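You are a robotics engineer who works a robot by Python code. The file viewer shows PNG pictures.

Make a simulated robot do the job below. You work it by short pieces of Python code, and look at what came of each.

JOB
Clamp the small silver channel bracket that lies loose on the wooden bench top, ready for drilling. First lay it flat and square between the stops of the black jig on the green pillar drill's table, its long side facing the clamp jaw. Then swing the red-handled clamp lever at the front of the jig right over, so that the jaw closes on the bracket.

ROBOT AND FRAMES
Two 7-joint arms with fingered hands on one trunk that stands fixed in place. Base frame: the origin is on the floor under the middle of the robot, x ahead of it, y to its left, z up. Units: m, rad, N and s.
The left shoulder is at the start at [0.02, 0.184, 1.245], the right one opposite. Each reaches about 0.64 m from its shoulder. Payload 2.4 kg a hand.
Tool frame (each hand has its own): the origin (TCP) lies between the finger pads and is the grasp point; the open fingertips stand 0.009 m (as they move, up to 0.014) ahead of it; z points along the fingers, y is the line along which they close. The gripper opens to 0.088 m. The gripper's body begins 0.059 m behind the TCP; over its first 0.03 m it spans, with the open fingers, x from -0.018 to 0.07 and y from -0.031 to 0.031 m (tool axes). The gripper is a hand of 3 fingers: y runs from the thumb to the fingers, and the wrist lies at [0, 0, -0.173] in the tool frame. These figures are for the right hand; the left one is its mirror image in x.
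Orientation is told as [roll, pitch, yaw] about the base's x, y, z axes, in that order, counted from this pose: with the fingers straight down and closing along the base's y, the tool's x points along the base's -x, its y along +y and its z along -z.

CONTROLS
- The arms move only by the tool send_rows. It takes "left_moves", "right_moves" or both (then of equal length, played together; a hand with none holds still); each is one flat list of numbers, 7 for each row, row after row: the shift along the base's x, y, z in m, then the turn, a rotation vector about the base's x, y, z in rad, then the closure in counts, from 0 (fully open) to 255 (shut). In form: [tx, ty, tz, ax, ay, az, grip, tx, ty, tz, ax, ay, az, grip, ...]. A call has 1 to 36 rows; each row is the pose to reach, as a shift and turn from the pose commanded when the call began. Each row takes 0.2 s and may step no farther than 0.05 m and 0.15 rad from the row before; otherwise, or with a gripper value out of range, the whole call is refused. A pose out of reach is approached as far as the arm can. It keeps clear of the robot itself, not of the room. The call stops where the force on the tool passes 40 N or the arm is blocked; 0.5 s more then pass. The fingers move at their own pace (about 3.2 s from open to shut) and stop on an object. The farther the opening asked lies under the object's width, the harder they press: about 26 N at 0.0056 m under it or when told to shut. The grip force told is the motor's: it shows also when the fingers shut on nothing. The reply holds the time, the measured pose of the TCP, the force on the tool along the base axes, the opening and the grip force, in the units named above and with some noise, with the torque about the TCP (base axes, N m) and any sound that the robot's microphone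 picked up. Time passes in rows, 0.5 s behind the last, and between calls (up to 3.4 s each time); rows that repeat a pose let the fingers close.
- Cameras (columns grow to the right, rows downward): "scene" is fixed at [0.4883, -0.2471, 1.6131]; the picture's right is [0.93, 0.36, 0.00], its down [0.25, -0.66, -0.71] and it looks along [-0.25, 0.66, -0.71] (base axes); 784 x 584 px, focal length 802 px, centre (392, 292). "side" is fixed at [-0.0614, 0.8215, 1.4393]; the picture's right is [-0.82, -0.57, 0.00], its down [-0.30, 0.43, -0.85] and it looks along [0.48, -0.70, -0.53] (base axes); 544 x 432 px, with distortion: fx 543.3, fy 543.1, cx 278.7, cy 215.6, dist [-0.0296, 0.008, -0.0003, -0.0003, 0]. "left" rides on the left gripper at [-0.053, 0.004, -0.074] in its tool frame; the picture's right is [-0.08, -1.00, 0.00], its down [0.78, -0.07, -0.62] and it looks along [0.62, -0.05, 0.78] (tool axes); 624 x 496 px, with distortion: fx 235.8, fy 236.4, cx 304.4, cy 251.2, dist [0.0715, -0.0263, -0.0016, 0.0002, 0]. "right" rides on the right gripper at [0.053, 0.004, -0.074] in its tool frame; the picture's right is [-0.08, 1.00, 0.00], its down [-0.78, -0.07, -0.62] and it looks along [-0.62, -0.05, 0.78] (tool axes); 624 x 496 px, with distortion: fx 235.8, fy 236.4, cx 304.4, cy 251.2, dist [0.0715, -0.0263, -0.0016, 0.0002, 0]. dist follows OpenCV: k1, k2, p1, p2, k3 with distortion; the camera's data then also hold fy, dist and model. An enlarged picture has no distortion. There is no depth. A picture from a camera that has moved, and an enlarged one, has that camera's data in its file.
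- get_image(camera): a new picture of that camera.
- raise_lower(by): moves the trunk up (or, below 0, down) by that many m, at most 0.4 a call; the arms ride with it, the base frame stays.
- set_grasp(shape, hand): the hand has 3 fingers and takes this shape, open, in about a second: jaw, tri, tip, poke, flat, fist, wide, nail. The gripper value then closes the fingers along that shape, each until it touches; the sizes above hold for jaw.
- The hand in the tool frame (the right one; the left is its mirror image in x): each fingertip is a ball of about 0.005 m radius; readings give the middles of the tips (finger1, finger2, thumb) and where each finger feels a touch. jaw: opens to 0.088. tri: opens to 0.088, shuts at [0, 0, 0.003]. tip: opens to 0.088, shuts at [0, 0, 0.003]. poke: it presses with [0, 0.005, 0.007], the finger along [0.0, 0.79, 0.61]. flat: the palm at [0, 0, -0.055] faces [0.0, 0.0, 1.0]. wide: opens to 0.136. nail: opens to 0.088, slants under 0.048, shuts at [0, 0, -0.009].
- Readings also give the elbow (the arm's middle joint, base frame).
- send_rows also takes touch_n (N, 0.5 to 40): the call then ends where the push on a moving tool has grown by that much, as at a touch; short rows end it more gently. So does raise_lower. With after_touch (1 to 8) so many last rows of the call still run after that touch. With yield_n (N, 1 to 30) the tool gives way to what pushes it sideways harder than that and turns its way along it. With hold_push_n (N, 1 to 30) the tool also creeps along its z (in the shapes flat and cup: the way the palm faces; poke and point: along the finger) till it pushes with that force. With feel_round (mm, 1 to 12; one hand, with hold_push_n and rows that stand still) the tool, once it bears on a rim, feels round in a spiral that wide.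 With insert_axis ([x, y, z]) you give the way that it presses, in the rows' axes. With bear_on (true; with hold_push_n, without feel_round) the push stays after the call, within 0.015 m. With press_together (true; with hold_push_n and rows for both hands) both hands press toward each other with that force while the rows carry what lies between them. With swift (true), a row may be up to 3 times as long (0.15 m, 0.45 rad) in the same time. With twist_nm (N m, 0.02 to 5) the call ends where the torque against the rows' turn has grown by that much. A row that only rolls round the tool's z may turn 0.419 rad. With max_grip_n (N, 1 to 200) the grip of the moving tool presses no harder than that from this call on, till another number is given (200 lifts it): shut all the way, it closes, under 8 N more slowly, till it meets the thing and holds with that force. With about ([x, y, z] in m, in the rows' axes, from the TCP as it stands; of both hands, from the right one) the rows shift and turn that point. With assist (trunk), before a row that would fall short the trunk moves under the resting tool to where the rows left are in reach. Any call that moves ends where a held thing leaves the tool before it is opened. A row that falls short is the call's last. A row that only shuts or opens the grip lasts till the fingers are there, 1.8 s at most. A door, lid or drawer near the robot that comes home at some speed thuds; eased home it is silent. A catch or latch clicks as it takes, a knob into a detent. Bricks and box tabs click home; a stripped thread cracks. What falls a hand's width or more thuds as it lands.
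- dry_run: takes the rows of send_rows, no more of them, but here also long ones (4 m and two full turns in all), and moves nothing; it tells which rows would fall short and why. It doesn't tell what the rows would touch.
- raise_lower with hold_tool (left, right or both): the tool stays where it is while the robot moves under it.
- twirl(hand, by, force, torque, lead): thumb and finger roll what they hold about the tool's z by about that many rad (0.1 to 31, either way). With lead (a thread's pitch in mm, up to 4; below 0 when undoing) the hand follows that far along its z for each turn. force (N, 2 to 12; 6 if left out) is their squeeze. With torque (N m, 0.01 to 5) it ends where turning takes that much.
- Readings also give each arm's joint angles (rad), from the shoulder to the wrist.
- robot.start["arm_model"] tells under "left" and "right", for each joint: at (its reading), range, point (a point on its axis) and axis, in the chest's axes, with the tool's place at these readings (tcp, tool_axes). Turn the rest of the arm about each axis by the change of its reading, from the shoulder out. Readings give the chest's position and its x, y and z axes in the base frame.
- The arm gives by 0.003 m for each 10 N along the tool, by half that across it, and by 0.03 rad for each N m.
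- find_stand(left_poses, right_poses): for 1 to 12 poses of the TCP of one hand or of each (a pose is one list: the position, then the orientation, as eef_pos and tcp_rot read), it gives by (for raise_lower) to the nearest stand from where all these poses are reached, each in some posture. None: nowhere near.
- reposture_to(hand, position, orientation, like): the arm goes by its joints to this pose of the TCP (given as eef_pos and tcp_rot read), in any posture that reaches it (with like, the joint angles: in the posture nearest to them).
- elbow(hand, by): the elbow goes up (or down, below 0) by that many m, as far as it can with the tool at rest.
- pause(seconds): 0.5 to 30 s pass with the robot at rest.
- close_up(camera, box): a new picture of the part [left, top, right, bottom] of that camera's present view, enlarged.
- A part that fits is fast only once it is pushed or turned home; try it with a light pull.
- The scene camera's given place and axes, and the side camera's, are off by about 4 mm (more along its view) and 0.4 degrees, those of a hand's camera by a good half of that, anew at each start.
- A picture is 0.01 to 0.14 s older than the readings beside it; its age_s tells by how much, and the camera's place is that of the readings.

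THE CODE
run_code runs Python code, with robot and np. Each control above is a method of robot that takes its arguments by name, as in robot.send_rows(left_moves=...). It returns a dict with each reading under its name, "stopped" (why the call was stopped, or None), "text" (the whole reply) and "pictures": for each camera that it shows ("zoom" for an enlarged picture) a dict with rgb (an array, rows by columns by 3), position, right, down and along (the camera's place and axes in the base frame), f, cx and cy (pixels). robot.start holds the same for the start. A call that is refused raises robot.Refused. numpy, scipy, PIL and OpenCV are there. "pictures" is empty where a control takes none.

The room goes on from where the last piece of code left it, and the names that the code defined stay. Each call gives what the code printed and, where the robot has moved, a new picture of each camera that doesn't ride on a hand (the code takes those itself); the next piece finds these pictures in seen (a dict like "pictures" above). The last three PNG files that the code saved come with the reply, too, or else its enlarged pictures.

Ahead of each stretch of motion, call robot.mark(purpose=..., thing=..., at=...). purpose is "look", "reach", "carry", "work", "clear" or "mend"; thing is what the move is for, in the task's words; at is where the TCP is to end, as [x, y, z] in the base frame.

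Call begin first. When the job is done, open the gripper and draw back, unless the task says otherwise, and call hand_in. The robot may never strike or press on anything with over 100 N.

Request:
begin()

```text
The code runs in /workdir/runs/start0.
time_s: 0.0
left_eef_pos: [0.276, 0.2955, 1.1953]
left_tcp_rot: [0.001, -0.001, 0.0]
left_ft_force: [0.4, 0.5, 0.5]
left_ft_torque: [0.0, 0.02, 0.01]
left_gripper_width: 0.0881
left_grasp_force: 0.0
left_shape: jaw
left_fingertips: [[-0.0076, 0.0481, 0.0034], [0.0075, 0.0481, 0.0035], [-0.0001, -0.0499, 0.003]]
left_joint angles: [2.878, -0.009, -0.476, 1.937, 0.152, -0.979, 1.025]
left_elbow: [0.1042, 0.1937, 1.4694]
right_eef_pos: [0.2721, 0.0461, 1.1662]
right_tcp_rot: [0.002, -0.001, 0.0]
right_ft_force: [0.2, 0.5, 1.1]
right_ft_torque: [0.0, 0.0, -0.02]
right_gripper_width: 0.088
right_grasp_force: 0.1
right_shape: jaw
right_fingertips: [[0.0082, 0.0493, 0.0034], [-0.008, 0.0495, 0.0039], [0.0004, -0.0498, 0.003]]
right_joint angles: [2.496, -0.113, 0.955, 1.632, -0.522, -1.08, -0.431]
right_elbow: [0.1761, -0.1383, 1.425]
trunk travel left (down, up): [-0.458, 0.372]
chest position: [0.0006, -0.0002, 1.243]
chest axes: [[1.0, 0.0, -0.0002], [0.0, 1.0, -0.0001], [0.0002, 0.0001, 1.0]]
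at 0 s; pictures: scene, side
```

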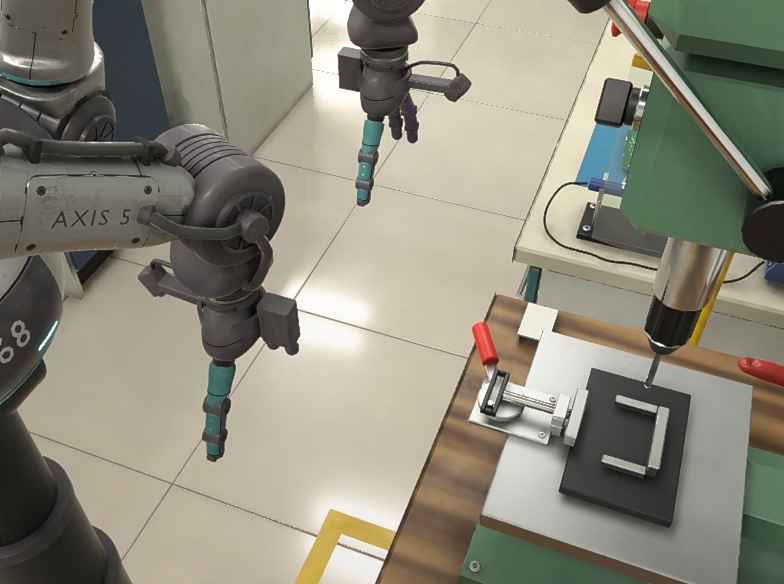

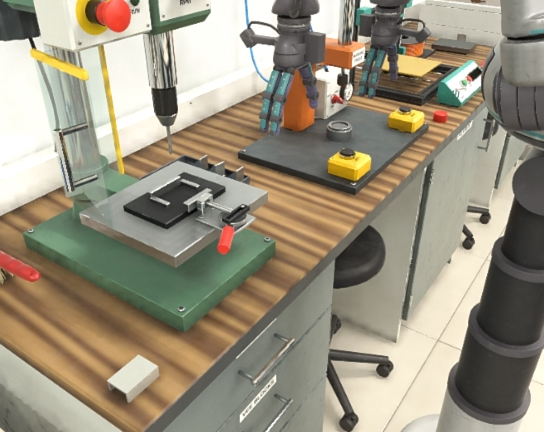

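```python
from PIL import Image
import json
print(robot.start.keys())
for k,v in robot.start['pictures'].items():
    print(k,{a:b for a,b in v.items() if a!='rgb'})
print(robot.start['arm_model'])
def sv(p,name):
    Image.fromarray(np.asarray(p['rgb']).astype(np.uint8)).save(name)
Z={}
def zoom(cam,box,name):
    r=robot.close_up(camera=cam,box=box)
    p=r['pictures']['zoom']; Z[name]=p; sv(p,name+'.png')
    print(name,p['rgb'].shape,{a:b for a,b in p.items() if a!='rgb'})
    return p
zoom('scene',[450,280,710,540],'s_jig')
zoom('side',[110,150,270,270],'d_jig')
zoom('side',[85,335,185,415],'d_br')
```

```text
dict_keys(['stopped', 'text', 'time_s', 'left_eef_pos', 'left_tcp_rot', 'left_ft_force', 'left_ft_torque', 'left_gripper_width', 'left_grasp_force', 'left_shape', 'left_fingertips', 'left_joint angles', 'left_elbow', 'right_eef_pos', 'right_tcp_rot', 'right_ft_force', 'right_ft_torque', 'right_gripper_width', 'right_grasp_force', 'right_shape', 'right_fingertips', 'right_joint angles', 'right_elbow', 'trunk travel left (down, up)', 'chest position', 'chest axes', 'pictures', 'arm_model'])
scene {'position': array([ 0.4883, -0.2471,  1.6131]), 'right': array([0.9329, 0.3602, 0.    ]), 'down': array([ 0.2546, -0.6593, -0.7075]), 'along': array([-0.2549,  0.66  , -0.7067]), 'f': 802.3, 'cx': 392.0, 'cy': 292.0, 'age_s': 0.036}
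right {'position': array([0.2187, 0.0503, 1.2394]), 'right': array([ 8.320e-02,  9.965e-01, -1.000e-04]), 'down': array([ 0.7796, -0.0651,  0.6229]), 'along': array([ 0.6207, -0.0518, -0.7823]), 'f': 235.8, 'cx': 304.4, 'cy': 251.2, 'fy': 236.4, 'dist': array([ 0.0715, -0.0263, -0.0016,  0.0002,  0.    ]), 'model': 'radial', 'age_s': 0.024}
left {'position': array([0.3288, 0.2981, 1.2678]), 'right': array([ 0.0848, -0.9964,  0.    ]), 'down': array([-0.7808, -0.0665,  0.6212]), 'along': array([-0.619 , -0.0527, -0.7836]), 'f': 235.8, 'cx': 304.4, 'cy': 251.2, 'fy': 236.4, 'dist': array([ 0.0715, -0.0263, -0.0016,  0.0002,  0.    ]), 'model': 'radial', 'age_s': 0.043}
side {'position': array([-0.0614,  0.8215,  1.4393]), 'right': array([-0.8236, -0.5672,  0.    ]), 'down': array([-0.2991,  0.4344, -0.8496]), 'along': array([ 0.4819, -0.6998, -0.5274]), 'f': 543.3, 'cx': 278.7, 'cy': 215.6, 'fy': 543.1, 'dist': array([-0.0296,  0.008 , -0.0003, -0.0003,  0.    ]), 'model': 'radial', 'age_s': 0.04}
{'left': {'at': [2.87875, -0.0082, -0.47647, 1.93662, 0.15254, -0.97948, 1.02451], 'range': [[-1.15192, 2.96706], [-0.40143, 2.56563], [-2.56563, 2.56563], [0.03491, 2.51327], [-2.86234, 2.86234], [-2.00713, 2.00713], [-3.00197, 3.00197]], 'point': [[0.0197, 0.1231, 0.0002], [0.0197, 0.1842, 0.0003], [0.0384, 0.1836, 0.0695], [0.1043, 0.1942, 0.2253], [0.1689, 0.2288, 0.2074], [0.2754, 0.2936, 0.1237], [0.2754, 0.2936, 0.0687]], 'axis': [[0.0, -1.0, -0.0001], [-0.9657, 0.0, 0.2596], [-0.2596, 0.0083, -0.9657], [-0.4411, 0.8885, 0.1262], [-0.7094, -0.4314, 0.5573], [0.5195, -0.8545, 0.0], [-0.0001, -0.0001, 1.0]], 'slides': [False, False, False, False, False, False, False], 'tcp': [0.2754, 0.2936, -0.0493], 'tool_axes': [[-1.0, 0.0001, -0.0001], [0.0001, 1.0, 0.0001], [0.0001, 0.0001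, -1.0]]}, 'right': {'at': [2.4953, -0.1138, 0.95417, 1.63171, -0.52185, -1.08071, -0.43057], 'range': [[-1.15192, 2.96706], [-0.40143, 2.56563], [-2.56563, 2.56563], [0.03491, 2.51327], [-2.86234, 2.86234], [-2.00713, 2.00713], [-3.00197, 3.00197]], 'point': [[0.0197, -0.1233, 0.0002], [0.0197, -0.1844, 0.0002], [0.0627, -0.1763, 0.0571], [0.1735, -0.136, 0.1789], [0.2158, -0.0751, 0.1658], [0.2712, 0.0453, 0.0953], [0.2713, 0.0454, 0.0403]], 'axis': [[0.0, -1.0, -0.0001], [0.7984, 0.0001, -0.6021], [0.5982, 0.1135, 0.7933], [-0.6909, 0.5745, 0.4388], [0.3688, 0.8022, -0.4696], [0.9089, -0.4169, 0.0016], [0.0019, 0.0004, -1.0]], 'slides': [False, False, False, False, False, False, False], 'tcp': [0.2715, 0.0454, -0.0778], 'tool_axes': [[-1.0, -0.0006, -0.0019], [-0.0006, 1.0, 0.0004], [0.0019, 0.0004, -1.0]]}}
s_jig (584, 784, 3) {'position': array([ 0.4883, -0.2471,  1.6131]), 'right': array([0.9329, 0.3602, 0.    ]), 'down': array([ 0.2546, -0.6593, -0.7075]), 'along': array([-0.2549,  0.66  , -0.7067]), 'f': 1802.0, 'cx': -30.3, 'cy': 27.0, 'age_s': 0.036}
d_jig (435, 544, 3) {'position': array([-0.0614,  0.8215,  1.4393]), 'right': array([-0.8236, -0.5672,  0.    ]), 'down': array([-0.2991,  0.4344, -0.8496]), 'along': array([ 0.4819, -0.6998, -0.5274]), 'f': 1841.4, 'cx': 573.3, 'cy': 236.5, 'age_s': 0.04}
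d_br (435, 544, 3) {'position': array([-0.0614,  0.8215,  1.4393]), 'right': array([-0.8236, -0.5672,  0.    ]), 'down': array([-0.2991,  0.4344, -0.8496]), 'along': array([ 0.4819, -0.6998, -0.5274]), 'f': 2911.6, 'cx': 1046.2, 'cy': -641.7, 'age_s': 0.04}
at 0 s; pictures: s_jig.png, d_jig.png, d_br.png
```

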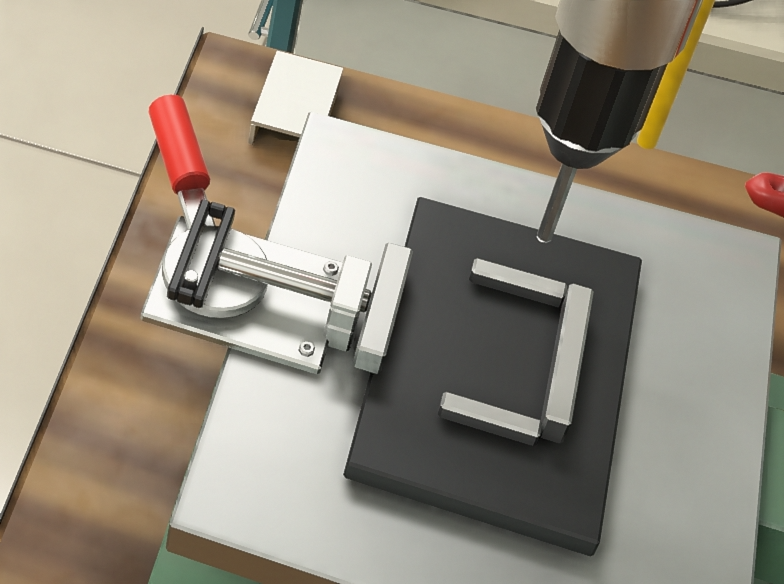

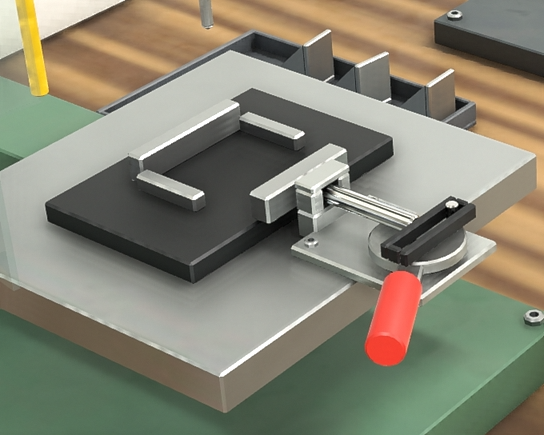

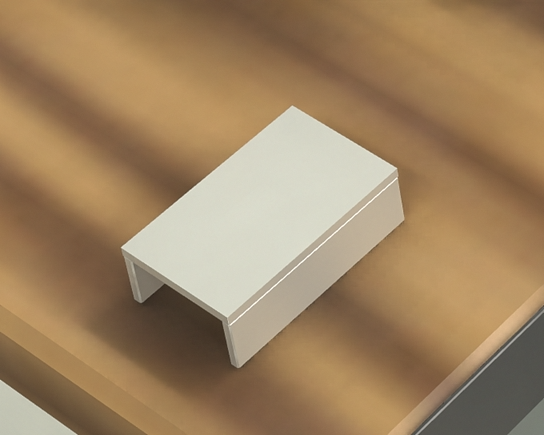

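```python
zoom('scene',[460,315,600,455],'s_cl')
zoom('side',[185,180,265,260],'d_cl')
zoom('scene',[500,290,580,350],'s_br')
```

```text
s_cl (584, 784, 3) {'position': array([ 0.4883, -0.2471,  1.6131]), 'right': array([0.9329, 0.3602, 0.    ]), 'down': array([ 0.2546, -0.6593, -0.7075]), 'along': array([-0.2549,  0.66  , -0.7067]), 'f': 3346.6, 'cx': -183.7, 'cy': -95.9, 'age_s': 0.036}
d_cl (435, 544, 3) {'position': array([-0.0614,  0.8215,  1.4393]), 'right': array([-0.8236, -0.5672,  0.    ]), 'down': array([-0.2991,  0.4344, -0.8496]), 'along': array([ 0.4819, -0.6998, -0.5274]), 'f': 2954.1, 'cx': 564.1, 'cy': 193.5, 'age_s': 0.04}
s_br (584, 784, 3) {'position': array([ 0.4883, -0.2471,  1.6131]), 'right': array([0.9329, 0.3602, 0.    ]), 'down': array([ 0.2546, -0.6593, -0.7075]), 'along': array([-0.2549,  0.66  , -0.7067]), 'f': 7808.7, 'cx': -1048.5, 'cy': 19.5, 'age_s': 0.036}
at 0 s; pictures: s_cl.png, d_cl.png, s_br.png
```

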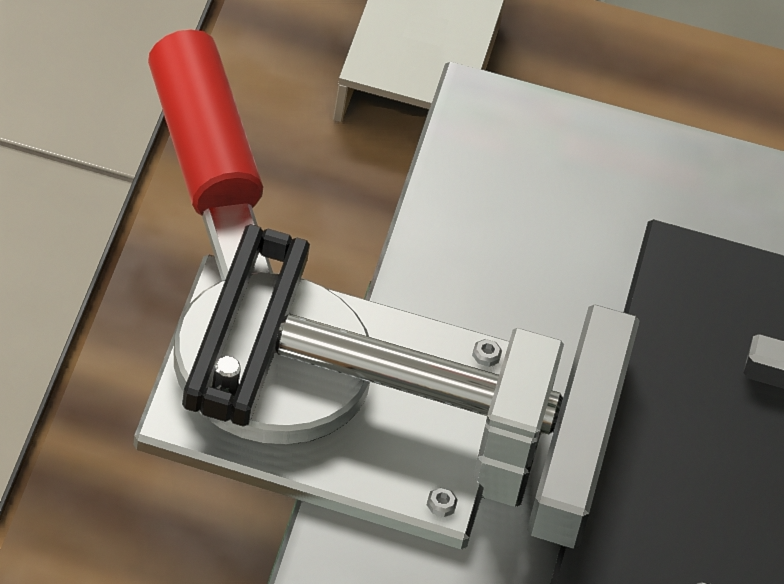

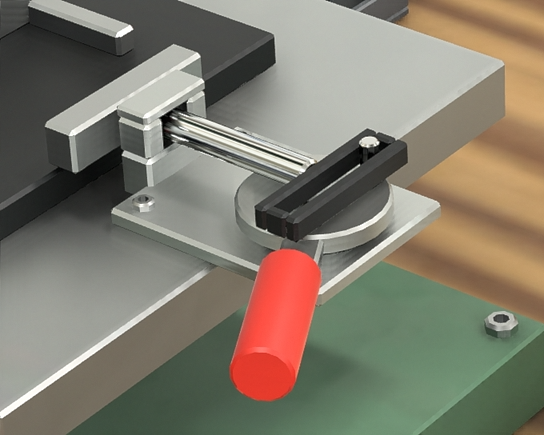

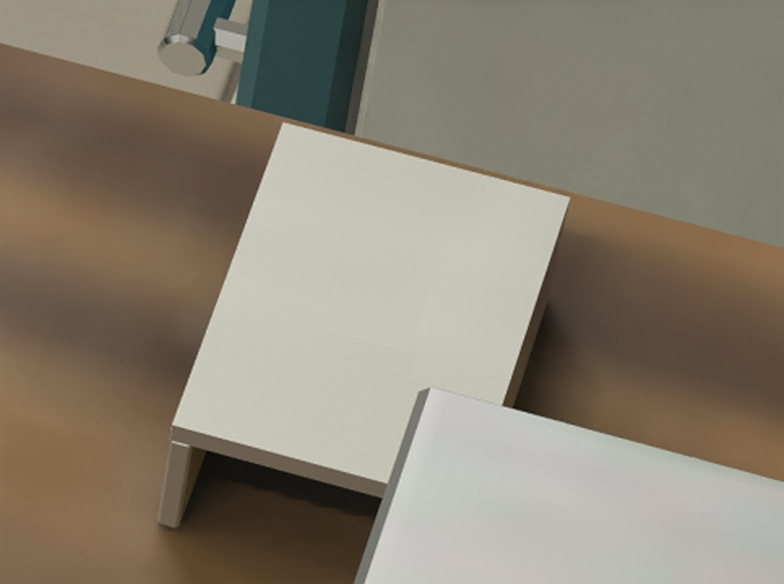

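```python
for c in ['left','right']:
    p=robot.get_image(camera=c)['pictures'][c]; Z[c+'0']=p; sv(p,c+'0.png')
zoom('scene',[560,365,700,505],'s_st')
```

```text
s_st (584, 784, 3) {'position': array([ 0.4883, -0.2471,  1.6131]), 'right': array([0.9329, 0.3602, 0.    ]), 'down': array([ 0.2546, -0.6593, -0.7075]), 'along': array([-0.2549,  0.66  , -0.7067]), 'f': 3346.6, 'cx': -600.8, 'cy': -304.5, 'age_s': 0.036}
at 0 s; pictures: left0.png, right0.png, s_st.png
```

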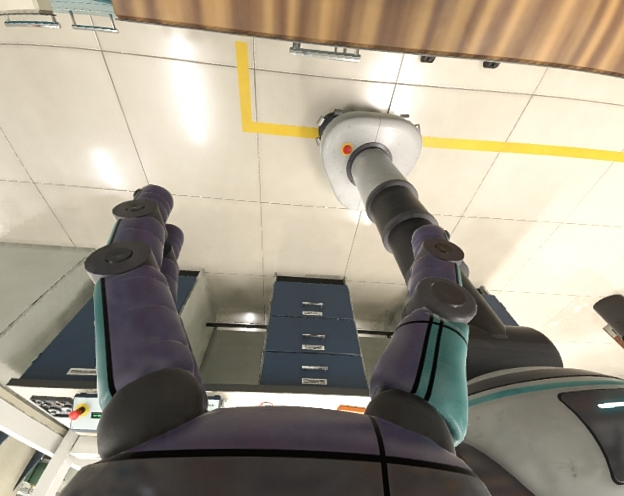

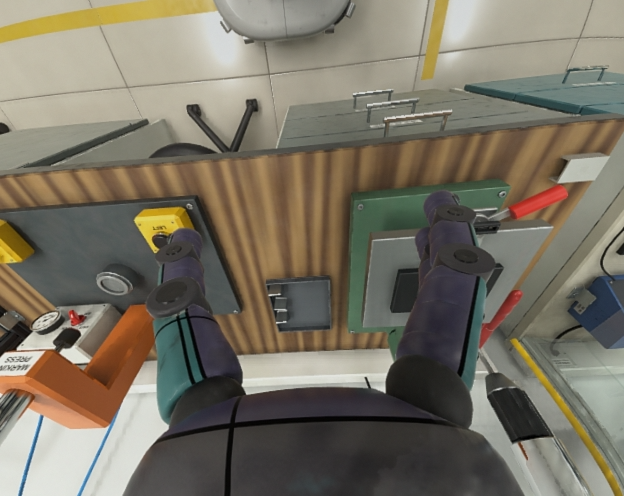

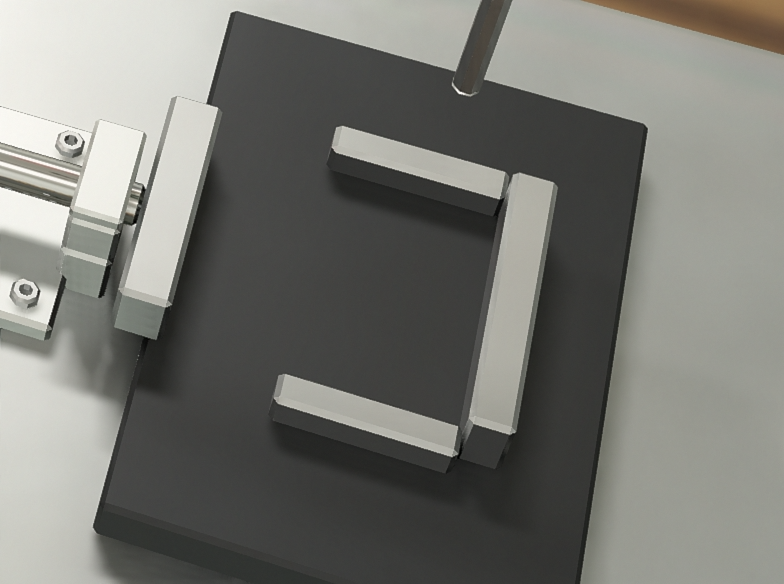

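```python
import cv2
np.set_printoptions(precision=4,suppress=True,linewidth=160)
def ray(p,uv):
    if isinstance(p,str): p=Z[p]
    u,v=uv
    if 'dist' in p and p['dist'] is not None:
        K=np.array([[p['f'],0,p['cx']],[0,p.get('fy',p['f']),p['cy']],[0,0,1]])
        x,y=cv2.undistortPointsIter(np.array([[[u,v]]],float),K,np.array(p['dist']),None,None,(3,100,1e-9))[0,0]
    else:
        x=(u-p['cx'])/p['f']; y=(v-p['cy'])/p.get('fy',p['f'])
    d=p['along']+x*p['right']+y*p['down']
    return np.array(p['position']),d/np.linalg.norm(d)
def tri(*obs):
    A=np.zeros((3,3));b=np.zeros(3);R=[]
    for p,uv in obs:
        o,d=ray(p,uv);M=np.eye(3)-np.outer(d,d);A+=M;b+=M@o;R.append((o,M))
    X=np.linalg.solve(A,b)
    return X,[round(float(np.linalg.norm(M@(X-o))),4) for o,M in R]
def onz(p,uv,z):
    o,d=ray(p,uv);return o+d*(z-o[2])/d[2]
def proj(p,X):
    if isinstance(p,str): p=Z[p]
    X=np.atleast_2d(X)-p['position']
    c=np.stack([X@p['right'],X@p['down'],X@p['along']],1)
    K=np.array([[p['f'],0,p['cx']],[0,p.get('fy',p['f']),p['cy']],[0,0,1]])
    return cv2.projectPoints(c,np.zeros(3),np.zeros(3),K,np.array(p.get('dist',np.zeros(5))))[0][:,0]
P={
'brA':(('s_br',(283,123)),('d_br',(228,317))),
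'brB':(('s_br',(570,197)),('d_br',(121,249))),
'brC':(('s_br',(173,426)),('d_br',(397,167))),
'brCb':(('s_br',(159,523)),('d_br',(405,219))),
'tab-x+y':(('s_jig',(309,113)),('d_jig',(221,376))),
'tab-x-y':(('s_jig',(170,526)),('d_jig',(536,154))),
'jig-x+y':(('s_jig',(419,198)),('d_jig',(192,263))),
'jig+x+y':(('s_jig',(641,258)),('d_jig',(46,203))),
'jig-x-y':(('s_st',(101,506)),('d_jig',(393,138))),
'jig-x-yb':(('s_st',(95,531)),('d_jig',(393,155))),
'pin':(('s_cl',(227,366)),('d_cl',(369,142))),
'plate-x-y':(('s_cl',(137,436)),('d_cl',(440,205))),
'bolt+y':(('s_cl',(487,349)),('d_cl',(143,200))),
'jaw+y+x':(('s_cl',(637,317)),('d_cl',(46,123))),
'jaw+y-x':(('s_cl',(593,306)),('d_cl',(72,134))),
'jaw-y+x':(('s_cl',(584,512)),('d_cl',(176,45))),
'stop+y tip':(('s_st',(338,137)),('d_jig',(199,196))),
'stop-y tip':(('s_st',(279,387)),('d_jig',(299,135))),
'back+y':(('s_st',(535,179)),('d_jig',(134,156))),
'back-y':(('s_st',(493,423)),('d_jig',(234,102))),
'drill':(('s_st',(465,90)),('d_jig',(207,26))),
'handle end':(('s_cl',(182,52)),('d_cl',(262,375))),
'handle in':(('s_cl',(228,196)),('d_cl',(290,272))),
}
T={}
for k,o in P.items():
    T[k],e=tri(*o);print(k,T[k],e)
```

```text
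brA [0.3912 0.5254 0.84  ] [0.0036, 0.0036]
brB [0.4313 0.5261 0.8397] [0.0035, 0.0035]
brC [0.3917 0.4651 0.84  ] [0.0039, 0.0039]
brCb [0.3919 0.4653 0.8201] [0.0037, 0.0037]
tab-x+y [0.4323 0.3696 0.9609] [0.0041, 0.0041]
tab-x-y [0.4338 0.1293 0.9613] [0.0046, 0.0046]
jig-x+y [0.4929 0.3242 0.9736] [0.004, 0.004]
jig+x+y [0.5916 0.3256 0.9734] [0.0036, 0.0036]
jig-x-y [0.4934 0.1755 0.973 ] [0.0041, 0.0041]
jig-x-yb [0.4937 0.1757 0.9627] [0.0043, 0.0043]
pin [0.41   0.2319 0.9886] [0.0043, 0.0043]
plate-x-y [0.393  0.2206 0.967 ] [0.004, 0.004]
bolt+y [0.4642 0.2735 0.9702] [0.0041, 0.0041]
jaw+y+x [0.4955 0.2799 0.9895] [0.0039, 0.0039]
jaw+y-x [0.4852 0.2797 0.9891] [0.0039, 0.0039]
jaw-y+x [0.4954 0.2209 0.9894] [0.0039, 0.0039]
stop+y tip [0.5231 0.2877 0.9821] [0.0038, 0.0038]
stop-y tip [0.5236 0.2137 0.9822] [0.0044, 0.0044]
back+y [0.5675 0.2863 0.9892] [0.0041, 0.0041]
back-y [0.5676 0.2156 0.9893] [0.0035, 0.0035]
drill [0.5428 0.2508 1.0529] [0.0042, 0.0042]
handle end [0.3696 0.332  0.9787] [0.004, 0.004]
handle in [0.3943 0.2893 0.9794] [0.0041, 0.0041]
at 0 s; pictures: none, as the robot has not moved
```

```python
zoom('side',[0,0,270,216],'d_head')
zoom('side',[230,0,430,160],'d_hands')
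zoom('scene',[290,0,530,220],'s_lh')
```

```text
d_head (435, 544, 3) {'position': array([-0.0614,  0.8215,  1.4393]), 'right': array([-0.8236, -0.5672,  0.    ]), 'down': array([-0.2991,  0.4344, -0.8496]), 'along': array([ 0.4819, -0.6998, -0.5274]), 'f': 1082.7, 'cx': 561.2, 'cy': 434.2, 'age_s': 0.04}
d_hands (435, 544, 3) {'position': array([-0.0614,  0.8215,  1.4393]), 'right': array([-0.8236, -0.5672,  0.    ]), 'down': array([-0.2991,  0.4344, -0.8496]), 'along': array([ 0.4819, -0.6998, -0.5274]), 'f': 1464.8, 'cx': 132.4, 'cy': 585.0, 'age_s': 0.04}
s_lh (584, 784, 3) {'position': array([ 0.4883, -0.2471,  1.6131]), 'right': array([0.9329, 0.3602, 0.    ]), 'down': array([ 0.2546, -0.6593, -0.7075]), 'along': array([-0.2549,  0.66  , -0.7067]), 'f': 2129.6, 'cx': 344.2, 'cy': 775.1, 'age_s': 0.036}
at 0 s; pictures: d_head.png, d_hands.png, s_lh.png
```

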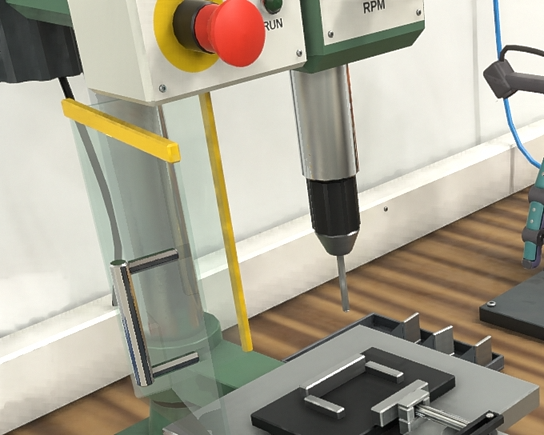

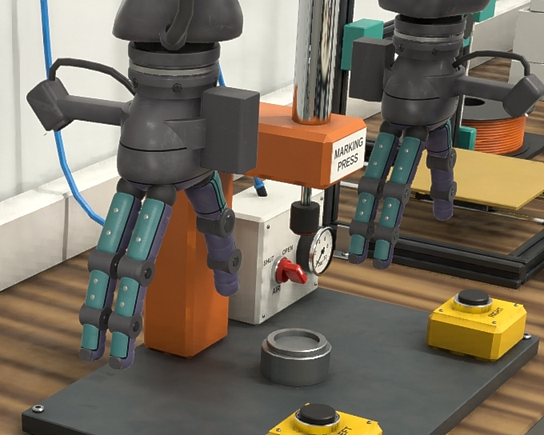

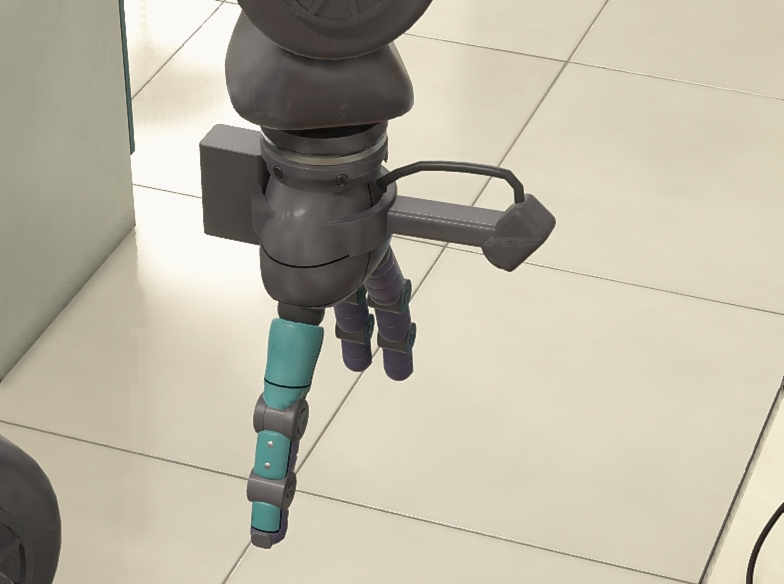

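```python
zoom('scene',[320,110,451,208],'s_lt')
zoom('scene',[150,385,281,483],'s_rt')
zoom('side',[245,70,336,142],'d_lt')
zoom('side',[340,40,431,112],'d_rt')
zoom('right',[440,130,624,280],'r_a')
zoom('right',[440,300,624,496],'r_b')
def mont(names,out):
    ims=[Image.open(n+'.png') for n in names]
    W=sum(i.width for i in ims);H=max(i.height for i in ims)
    M=Image.new('RGB',(W,H));x=0
    for i in ims: M.paste(i,(x,0));x+=i.width
    M.save(out)
mont(['s_lt','s_rt'],'m1.png');mont(['d_lt','d_rt'],'m2.png');mont(['r_a','r_b'],'m3.png')
```

```text
s_lt (584, 784, 3) {'position': array([ 0.4883, -0.2471,  1.6131]), 'right': array([0.9329, 0.3602, 0.    ]), 'down': array([ 0.2546, -0.6593, -0.7075]), 'along': array([-0.2549,  0.66  , -0.7067]), 'f': 4780.8, 'cx': 430.7, 'cy': 1084.6, 'age_s': 0.036}
s_rt (584, 784, 3) {'position': array([ 0.4883, -0.2471,  1.6131]), 'right': array([0.9329, 0.3602, 0.    ]), 'down': array([ 0.2546, -0.6593, -0.7075]), 'along': array([-0.2549,  0.66  , -0.7067]), 'f': 4780.8, 'cx': 1443.8, 'cy': -554.2, 'age_s': 0.036}
d_lt (435, 544, 3) {'position': array([-0.0614,  0.8215,  1.4393]), 'right': array([-0.8236, -0.5672,  0.    ]), 'down': array([-0.2991,  0.4344, -0.8496]), 'along': array([ 0.4819, -0.6998, -0.5274]), 'f': 3240.2, 'cx': 201.3, 'cy': 872.4, 'age_s': 0.04}
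d_rt (435, 544, 3) {'position': array([-0.0614,  0.8215,  1.4393]), 'right': array([-0.8236, -0.5672,  0.    ]), 'down': array([-0.2991,  0.4344, -0.8496]), 'along': array([ 0.4819, -0.6998, -0.5274]), 'f': 3222.6, 'cx': -364.1, 'cy': 1048.9, 'age_s': 0.04}
r_a (497, 624, 3) {'position': array([0.2187, 0.0503, 1.2394]), 'right': array([ 0.0832,  0.9965, -0.0001]), 'down': array([ 0.7796, -0.0651,  0.6229]), 'along': array([ 0.6207, -0.0518, -0.7823]), 'f': 807.3, 'cx': -437.6, 'cy': 399.7, 'age_s': 0.024}
r_b (497, 624, 3) {'position': array([0.2187, 0.0503, 1.2394]), 'right': array([ 0.0832,  0.9965, -0.0001]), 'down': array([ 0.7796, -0.0651,  0.6229]), 'along': array([ 0.6207, -0.0518, -0.7823]), 'f': 561.0, 'cx': -173.4, 'cy': -111.9, 'age_s': 0.024}
at 0 s; pictures: m1.png, m2.png, m3.png
```

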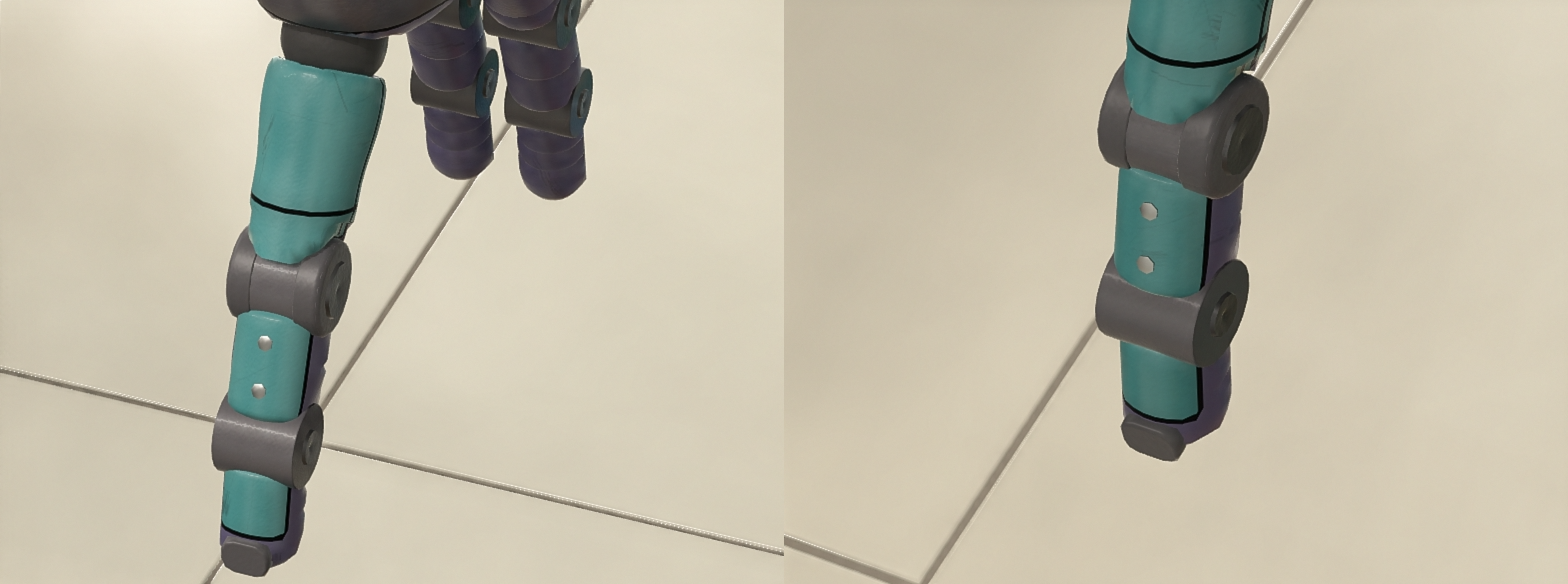

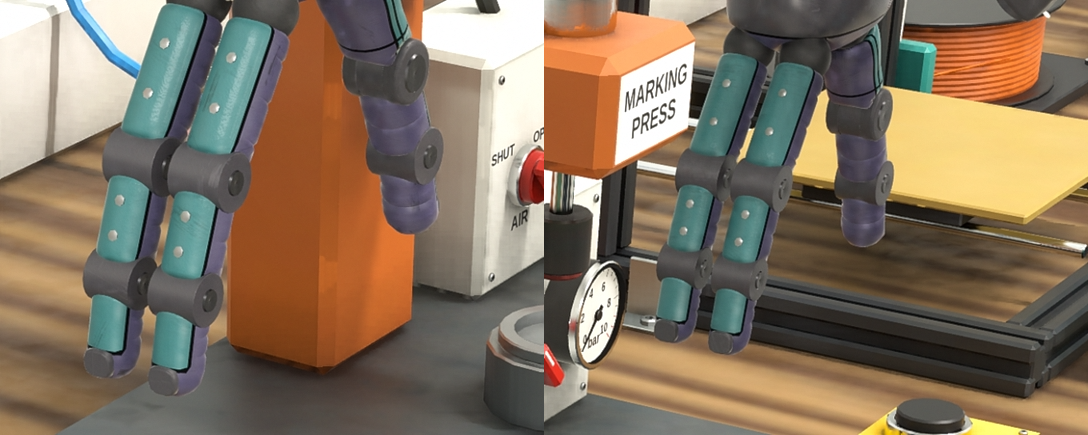

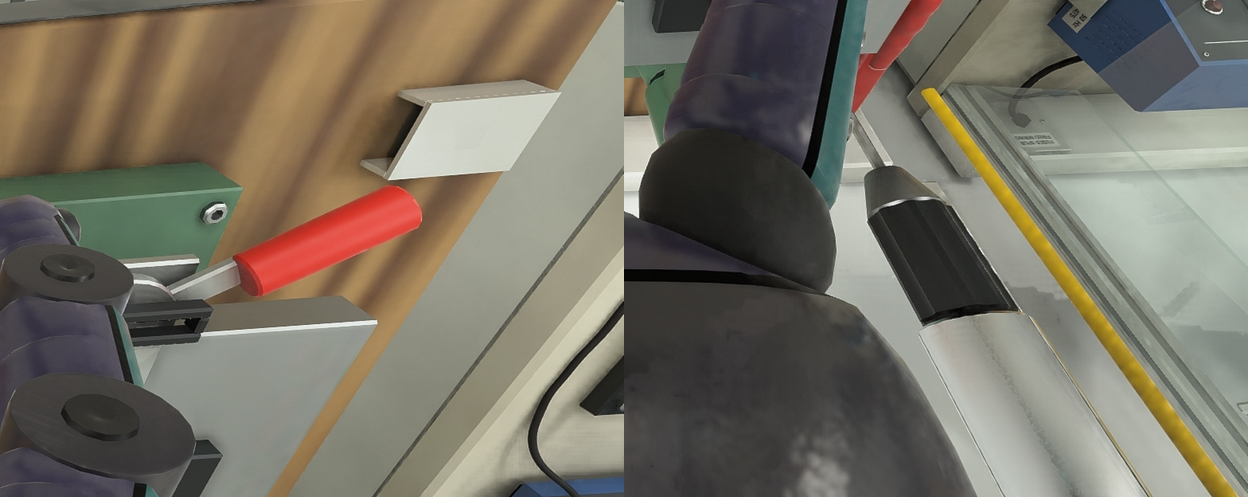

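```python
from scipy.spatial.transform import Rotation as Ro
from scipy.optimize import least_squares
R0=np.diag([-1.,1,-1])
def Rtool(rpy): return Ro.from_euler('xyz',rpy).as_matrix()@R0
def rpy_of(R): return Ro.from_matrix(R@R0.T).as_euler('xyz')
def tips(r,h): return np.array(r[h+'_eef_pos'])+np.array(r[h+'_fingertips'])@Rtool(r[h+'_tcp_rot']).T
S=robot.start
Z['scene0']=S['pictures']['scene'];Z['side0']=S['pictures']['side']
tl=tips(S,'left');tr=tips(S,'right');print(tl,tr)
KN=[('s_lt',(553,168),tl[0]),('s_lt',(459,148),tl[1]),('s_lt',(262,533),tl[2]),('s_rt',(392,398),tr[2]),
('d_lt',(113,352),tl[0]),('d_lt',(178,368),tl[1]),('d_lt',(411,207),tl[2]),('d_rt',(132,322),tr[1]),('d_rt',(186,334),tr[0]),('d_rt',(319,226),tr[2]),
('right0',(186,244),tr[2]),('right0',(442,208),tr[0])]
for n,uv,X in KN: print(n,uv,proj(n,X))
P['brA']=P['brA'][:2]+(('r_a',(560,92)),);P['brB']=P['brB'][:2]+(('r_a',(508,171)),);P['brC']=P['brC'][:2]+(('r_a',(431,102)),);P['brCb']=P['brCb'][:2]+(('r_a',(400,91)),)
P['brD']=(('d_br',(292,106)),('r_a',(387,179)))
P['tab-x+y']=P['tab-x+y'][:2]+(('r_a',(377,322)),);P['jig-x+y']=P['jig-x+y'][:2]+(('r_a',(222,456)),)
P['rod']=(('s_jig',(647,143)),('d_jig',(40,93)),('r_b',(305,93)))
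def camof(n): return 'scene' if n.startswith('s_') or n.startswith('scene') else 'side' if n.startswith('d_') or n.startswith('side') else 'right' if n[0]=='r' else 'left'
CI={'scene':0,'side':1,'right':2,'left':3}
COR=np.zeros((4,6))
def cc(n,cor=None):
    cor=COR if cor is None else cor
    p=dict(Z[n]);c=cor[CI[camof(n)]]
    A=np.stack([p['right'],p['down'],p['along']],1)
    p['position']=p['position']+A@c[:3]
    A=A@Ro.from_rotvec(c[3:]).as_matrix()
    p['right'],p['down'],p['along']=A.T
    return p
def ba():
    global COR
    def res(x):
        cor=x.reshape(4,6);out=[]
        for n,uv,X in KN:
            o,d=ray(cc(n,cor),uv);out+=list(np.cross(X-o,d)/0.001)
        for k,obs in P.items():
            ob=[(cc(n,cor),uv) for n,uv in obs];X,_=tri(*ob)
            for p,uv in ob:
                o,d=ray(p,uv);out+=list(np.cross(X-o,d)/0.0005)
        sg=np.array([[.004,.004,.007,.007,.007,.007]]*2+[[.002,.002,.003,.004,.004,.004]]*2)
        return np.r_[out,(cor/sg).ravel()]
    s=least_squares(res,COR.ravel(),loss='soft_l1',x_scale=0.004);COR=s.x.reshape(4,6);print(COR,s.cost)
ba()
def ctri(*obs): return tri(*[(cc(n),uv) for n,uv in obs])
for k,o in P.items():
    T[k],e=ctri(*o);print(k,T[k],e)
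for n,uv,X in KN: print(n,uv,proj(cc(n),X))
```

```text
[[0.2836 0.3436 1.192 ]
 [0.2685 0.3436 1.1918]
 [0.2761 0.2456 1.1923]] [[ 0.2639  0.0954  1.1629]
 [ 0.2801  0.0956  1.1624]
 [ 0.2717 -0.0037  1.1631]]
s_lt (553, 168) [[571.6674 156.4004]]
s_lt (459, 148) [[480.3548 137.1126]]
s_lt (262, 533) [[285.9599 511.5348]]
s_rt (392, 398) [[419.4602 365.9349]]
d_lt (113, 352) [[134.1394 355.6986]]
d_lt (178, 368) [[197.9473 373.6855]]
d_lt (411, 207) [[427.9501 214.8929]]
d_rt (132, 322) [[149.5091 331.5239]]
d_rt (186, 334) [[208.0219 341.7969]]
d_rt (319, 226) [[342.3223 234.0576]]
right0 (186, 244) [[180.2224 244.3141]]
right0 (442, 208) [[441.7363 207.6775]]
[[ 0.0024 -0.0029  0.0031 -0.0005  0.0007  0.0026]
 [ 0.0012 -0.0009 -0.0039 -0.0045  0.0043  0.0005]
 [-0.001   0.0003 -0.0013 -0.0016 -0.0001  0.0062]
 [ 0.      0.      0.      0.      0.      0.    ]] 9.935047237592283
brA [0.3901 0.5272 0.8386] [0.0001, 0.0, 0.0001]
brB [0.4304 0.5277 0.8385] [0.0002, 0.0003, 0.0004]
brC [0.3901 0.4669 0.8386] [0.0002, 0.0003, 0.0005]
brCb [0.3904 0.4674 0.8191] [0.0002, 0.0002, 0.0003]
tab-x+y [0.4309 0.3708 0.9602] [0.0003, 0.0003, 0.0001]
tab-x-y [0.4311 0.1314 0.9604] [0.0002, 0.0002]
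jig-x+y [0.4911 0.3253 0.9728] [0.0001, 0.0003, 0.0003]
jig+x+y [0.59   0.3261 0.9727] [0.0002, 0.0002]
jig-x-y [0.491  0.177  0.9723] [0.0001, 0.0001]
jig-x-yb [0.4913 0.1772 0.962 ] [0.0001, 0.0001]
pin [0.4078 0.2336 0.988 ] [0.0001, 0.0001]
plate-x-y [0.3906 0.2226 0.9663] [0.0002, 0.0002]
bolt+y [0.4622 0.2748 0.9696] [0.0001, 0.0001]
jaw+y+x [0.4937 0.2809 0.9889] [0.0001, 0.0001]
jaw+y-x [0.4833 0.2808 0.9885] [0.0001, 0.0001]
jaw-y+x [0.4932 0.2221 0.9888] [0.0002, 0.0002]
stop+y tip [0.5213 0.2886 0.9815] [0.0002, 0.0002]
stop-y tip [0.5214 0.2148 0.9816] [0.0003, 0.0003]
back+y [0.5657 0.287  0.9886] [0.0002, 0.0002]
back-y [0.5654 0.2165 0.9887] [0.0005, 0.0005]
drill [0.541  0.2514 1.0525] [0.0004, 0.0004]
handle end [0.3678 0.3336 0.9782] [0.0, 0.0]
handle in [0.3924 0.2909 0.9788] [0.0001, 0.0001]
brD [0.4301 0.4673 0.8384] [0.0003, 0.0003]
rod [0.575  0.3299 1.0401] [0.0001, 0.0003, 0.0003]
s_lt (553, 168) [[550.7924 168.8671]]
s_lt (459, 148) [[459.1179 149.6437]]
s_lt (262, 533) [[263.2867 527.8363]]
s_rt (392, 398) [[390.7799 398.3395]]
d_lt (113, 352) [[114.2902 348.52  ]]
d_lt (178, 368) [[177.6943 366.5213]]
d_lt (411, 207) [[407.1049 207.6516]]
d_rt (132, 322) [[128.4141 323.487 ]]
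d_rt (186, 334) [[186.5478 333.8176]]
d_rt (319, 226) [[320.832  225.9125]]
right0 (186, 244) [[184.5133 244.0222]]
right0 (442, 208) [[442.4572 206.1826]]
at 0 s; pictures: none, as the robot has not moved
```

```python
def onplane(n,uv,ax,val):
    o,d=ray(cc(n),uv);return o+d*(val-o[ax])/d[ax]
def onvert(n,uv,xy):
    o,d=ray(cc(n),uv);t=(np.array(xy)-o[:2])@d[:2]/(d[:2]@d[:2]);X=o+t*d;return X[2].round(4),np.linalg.norm(X[:2]-xy).round(4)
dr=(0.541,0.2514)
for uv in [(347,310),(328,250),(352,247),(313,225),(360,222),(307,178),(355,173),(302,168),(358,163),(292,72)]: print('drill',uv,onvert('d_head',uv,dr))
print('rod top',onvert('d_head',(205,95),T['rod'][:2]))
print('head corner -x-y',ctri(('scene0',(622,207)),('d_head',(425,27))))
print('estop',ctri(('scene0',(625,18)),('d_head',(238,33))))
# left hand geometry
Lp=np.array(S['left_eef_pos'])
for k,o in {'cam tip':(('s_lh',(553,222)),('d_hands',(28,95))),'cam low':(('s_lh',(510,270)),('d_hands',(50,129))),'cam top':(('s_lh',(530,197)),('d_hands',(48,81))),
 'box top -x-y':(('s_lh',(201,146)),('d_hands',(256,93))),'box top -x+y':(('s_lh',(216,125)),('d_hands',(236,100))),'box bot -x-y':(('s_lh',(204,233)),('d_hands',(255,163)))}.items():
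    X,e=ctri(*o);print(k,X-Lp,e)
for uv in [(226,80),(413,95),(260,140),(388,150),(260,260),(236,5),(432,0)]: print('hand',uv,onvert('s_lh',uv,Lp[:2]))
for uv in [(112,30),(244,22),(129,65),(220,60),(117,150)]: print('hand',uv,onvert('d_hands',uv,Lp[:2]))
for k,o in {'guide top':(('s_cl',(527,380)),('d_cl',(162,93))),'yoke -x-y':(('s_cl',(184,394)),('d_cl',(406,144))),'yoke +x+y':(('s_cl',(309,241)),('d_cl',(256,207)))}.items(): print(k,ctri(*o))
zoom('side',[140,160,231,232],'d_st')
zoom('side',[20,30,160,210],'d_guard')
zoom('scene',[560,0,784,280],'s_head')
```

```text
drill (347, 310) (np.float64(1.053), np.float64(0.0007))
drill (328, 250) (np.float64(1.1068), np.float64(0.0088))
drill (352, 247) (np.float64(1.1078), np.float64(0.0102))
drill (313, 225) (np.float64(1.1287), np.float64(0.018))
drill (360, 222) (np.float64(1.1283), np.float64(0.0185))
drill (307, 178) (np.float64(1.1667), np.float64(0.0181))
drill (355, 173) (np.float64(1.1681), np.float64(0.0185))
drill (302, 168) (np.float64(1.1748), np.float64(0.0209))
drill (358, 163) (np.float64(1.1759), np.float64(0.0215))
drill (292, 72) (np.float64(1.2462), np.float64(0.0192))
rod top (np.float64(1.2403), np.float64(0.0007))
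head corner -x-y (array([0.4813, 0.2005, 1.2757]), [0.001, 0.001])
estop (array([0.444 , 0.4011, 1.3098]), [0.0002, 0.0002])
cam tip [0.0692 0.0091 0.0874] [0.0001, 0.0001]
cam low [0.0596 0.0043 0.0725] [0.0015, 0.0015]
cam top [0.0611 0.0068 0.0946] [0.0012, 0.0012]
box top -x-y [-0.0367 -0.0069  0.0996] [0.0003, 0.0003]
box top -x+y [-0.0369  0.0074  0.0996] [0.0013, 0.0013]
box bot -x-y [-0.0369 -0.0081  0.0708] [0.0002, 0.0002]
hand (226, 80) (np.float64(1.3202), np.float64(0.0282))
hand (413, 95) (np.float64(1.3151), np.float64(0.0259))
hand (260, 140) (np.float64(1.3009), np.float64(0.019))
hand (388, 150) (np.float64(1.2974), np.float64(0.0189))
hand (260, 260) (np.float64(1.2606), np.float64(0.0202))
hand (236, 5) (np.float64(1.3425), np.float64(0.0245))
hand (432, 0) (np.float64(1.3439), np.float64(0.0307))
hand (112, 30) (np.float64(1.3164), np.float64(0.0249))
hand (244, 22) (np.float64(1.3199), np.float64(0.0288))
hand (129, 65) (np.float64(1.3025), np.float64(0.0179))
hand (220, 60) (np.float64(1.3048), np.float64(0.0196))
hand (117, 150) (np.float64(1.2676), np.float64(0.023))
guide top (array([0.4735, 0.2512, 0.9918]), [0.0002, 0.0002])
yoke -x-y (array([0.4006, 0.2246, 0.9852]), [0.0004, 0.0004])
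yoke +x+y (array([0.4152, 0.2781, 0.9858]), [0.0003, 0.0003])
d_st (435, 544, 3) {'position': array([-0.0614,  0.8215,  1.4393]), 'right': array([-0.8236, -0.5672,  0.    ]), 'down': array([-0.2991,  0.4344, -0.8496]), 'along': array([ 0.4819, -0.6998, -0.5274]), 'f': 3237.3, 'cx': 828.1, 'cy': 334.5, 'age_s': 0.04}
d_guard (435, 544, 3) {'position': array([-0.0614,  0.8215,  1.4393]), 'right': array([-0.8236, -0.5672,  0.    ]), 'down': array([-0.2991,  0.4344, -0.8496]), 'along': array([ 0.4819, -0.6998, -0.5274]), 'f': 1301.4, 'cx': 678.9, 'cy': 448.5, 'age_s': 0.04}
s_head (584, 784, 3) {'position': array([ 0.4883, -0.2471,  1.6131]), 'right': array([0.9329, 0.3602, 0.    ]), 'down': array([ 0.2546, -0.6593, -0.7075]), 'along': array([-0.2549,  0.66  , -0.7067]), 'f': 1673.3, 'cx': -33.6, 'cy': 609.0, 'age_s': 0.036}
at 0 s; pictures: d_st.png, d_guard.png, s_head.png
```

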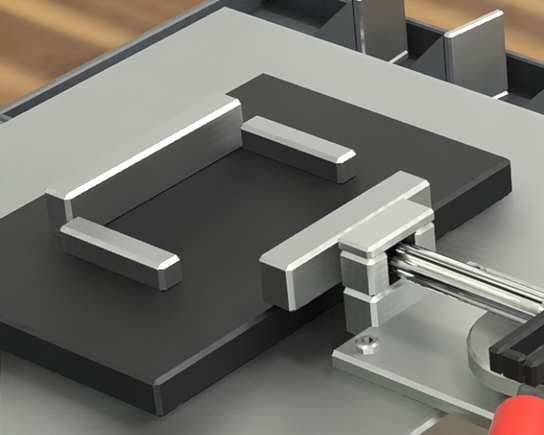

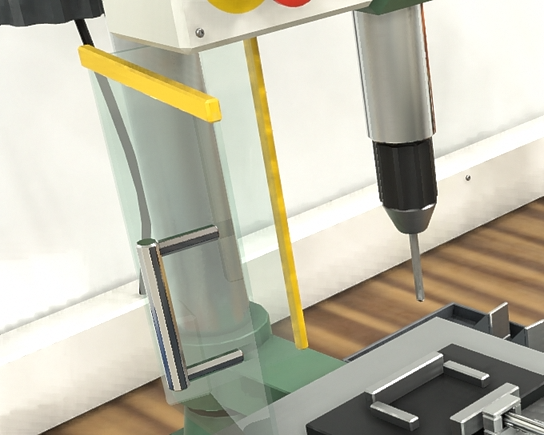

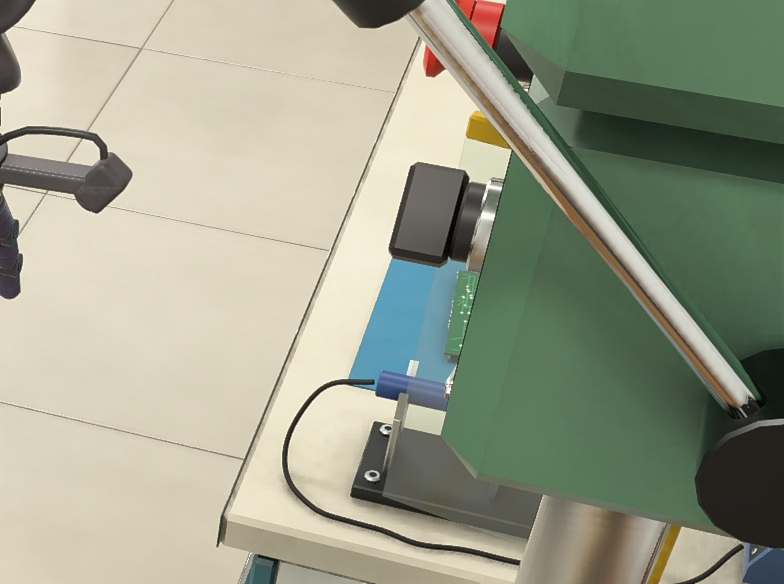

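```python
g,e=ctri(('s_head',(469,125)),('d_guard',(216,110)));print('guard near end',g,e)
print('far end',onplane('d_guard',(84,55),2,g[2]))
print('bottom',onvert('d_guard',(270,415),g[:2]),onvert('d_guard',(243,430),g[:2]))
print('box corner',onplane('d_guard',(187,52),0,0.48))
# stops
for uv in [(158,271),(179,258),(62,228),(84,218),(337,165),(356,153),(241,127),(258,117)]: print('stop top',uv,onplane('d_st',uv,2,0.9810))
for uv in [(162,291),(180,280),(64,249),(338,184),(355,174),(243,147),(100,224)]: print('stop foot',uv,onplane('d_st',uv,2,0.9730))
for uv in [(328,167),(497,214),(270,420),(448,472),(462,456),(494,467)]: print('stop foot s',uv,onplane('s_st',uv,2,0.9730))
for a,b in [((341,127),(162,268)),((334,147),(177,258)),((284,375),(337,161)),((278,398),(351,152)),((505,171),(68,226)),((452,449),(258,117))]: print(ctri(('s_st',a),('d_st',b)))
print('foot',ctri(('s_st',(328,166)),('d_st',(180,280))),ctri(('s_st',(270,419)),('d_st',(355,174))))
def Rleft(tilt,yaw=np.pi): return Ro.from_rotvec([0,-tilt,0]).as_matrix()@Ro.from_rotvec([0,0,yaw]).as_matrix()@R0
for t in (20,25,30):
    R=Rleft(np.radians(t));rp=list(rpy_of(R));print(t,R[:,2],rp)
    poses=[[0.402,0.497,0.835]+rp,[0.39,0.47,1.04]+rp,[0.533,0.251,0.99]+rp,[0.45,0.251,1.04]+rp]
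    print(robot.find_stand(left_poses=poses)['text'])
```

```text
guard near end [0.4556 0.4475 1.2513] [0.0002, 0.0002]
far end [0.59   0.4255 1.2513]
bottom (np.float64(1.0852), np.float64(0.0021)) (np.float64(1.0791), np.float64(0.0172))
box corner [0.48  0.44  1.273]
stop top (158, 271) [0.5215 0.293  0.981 ]
stop top (179, 258) [0.5217 0.2846 0.981 ]
stop top (62, 228) [0.5606 0.2912 0.981 ]
stop top (84, 218) [0.5595 0.2836 0.981 ]
stop top (337, 165) [0.5211 0.2196 0.981 ]
stop top (356, 153) [0.5213 0.211  0.981 ]
stop top (241, 127) [0.5603 0.2183 0.981 ]
stop top (258, 117) [0.5604 0.2107 0.981 ]
stop foot (162, 291) [0.5231 0.291  0.973 ]
stop foot (180, 280) [0.5231 0.2839 0.973 ]
stop foot (64, 249) [0.5623 0.2901 0.973 ]
stop foot (338, 184) [0.5233 0.2176 0.973 ]
stop foot (355, 174) [0.5232 0.2102 0.973 ]
stop foot (243, 147) [0.5619 0.2168 0.973 ]
stop foot (100, 224) [0.5641 0.2741 0.973 ]
stop foot s (328, 167) [0.5212 0.2861 0.973 ]
stop foot s (497, 214) [0.5605 0.2865 0.973 ]
stop foot s (270, 420) [0.5213 0.2115 0.973 ]
stop foot s (448, 472) [0.5603 0.2122 0.973 ]
stop foot s (462, 456) [0.5625 0.2174 0.973 ]
stop foot s (494, 467) [0.5695 0.2171 0.973 ]
(array([0.5214, 0.2917, 0.9815]), [0.0002, 0.0002])
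(array([0.5212, 0.2855, 0.9815]), [0.0002, 0.0002])
(array([0.5218, 0.2184, 0.9815]), [0.0002, 0.0002])
(array([0.5218, 0.212 , 0.9815]), [0.0004, 0.0004])
(array([0.5589, 0.2912, 0.9825]), [0.0007, 0.0007])
(array([0.5592, 0.212 , 0.9819]), [0.0, 0.0])
foot (array([0.5212, 0.2854, 0.9743]), [0.0002, 0.0002]) (array([0.5215, 0.2114, 0.9739]), [0.0004, 0.0004])
20 [ 0.342   0.     -0.9397] [np.float64(0.0), np.float64(0.34906585039886595), np.float64(3.141592653589793)]
by: None
25 [ 0.4226  0.     -0.9063] [np.float64(0.0), np.float64(0.43633231299858233), np.float64(3.141592653589793)]
by: None
30 [ 0.5    0.    -0.866] [np.float64(0.0), np.float64(0.5235987755982991), np.float64(3.141592653589793)]
by: None
at 0 s; pictures: scene, side
```

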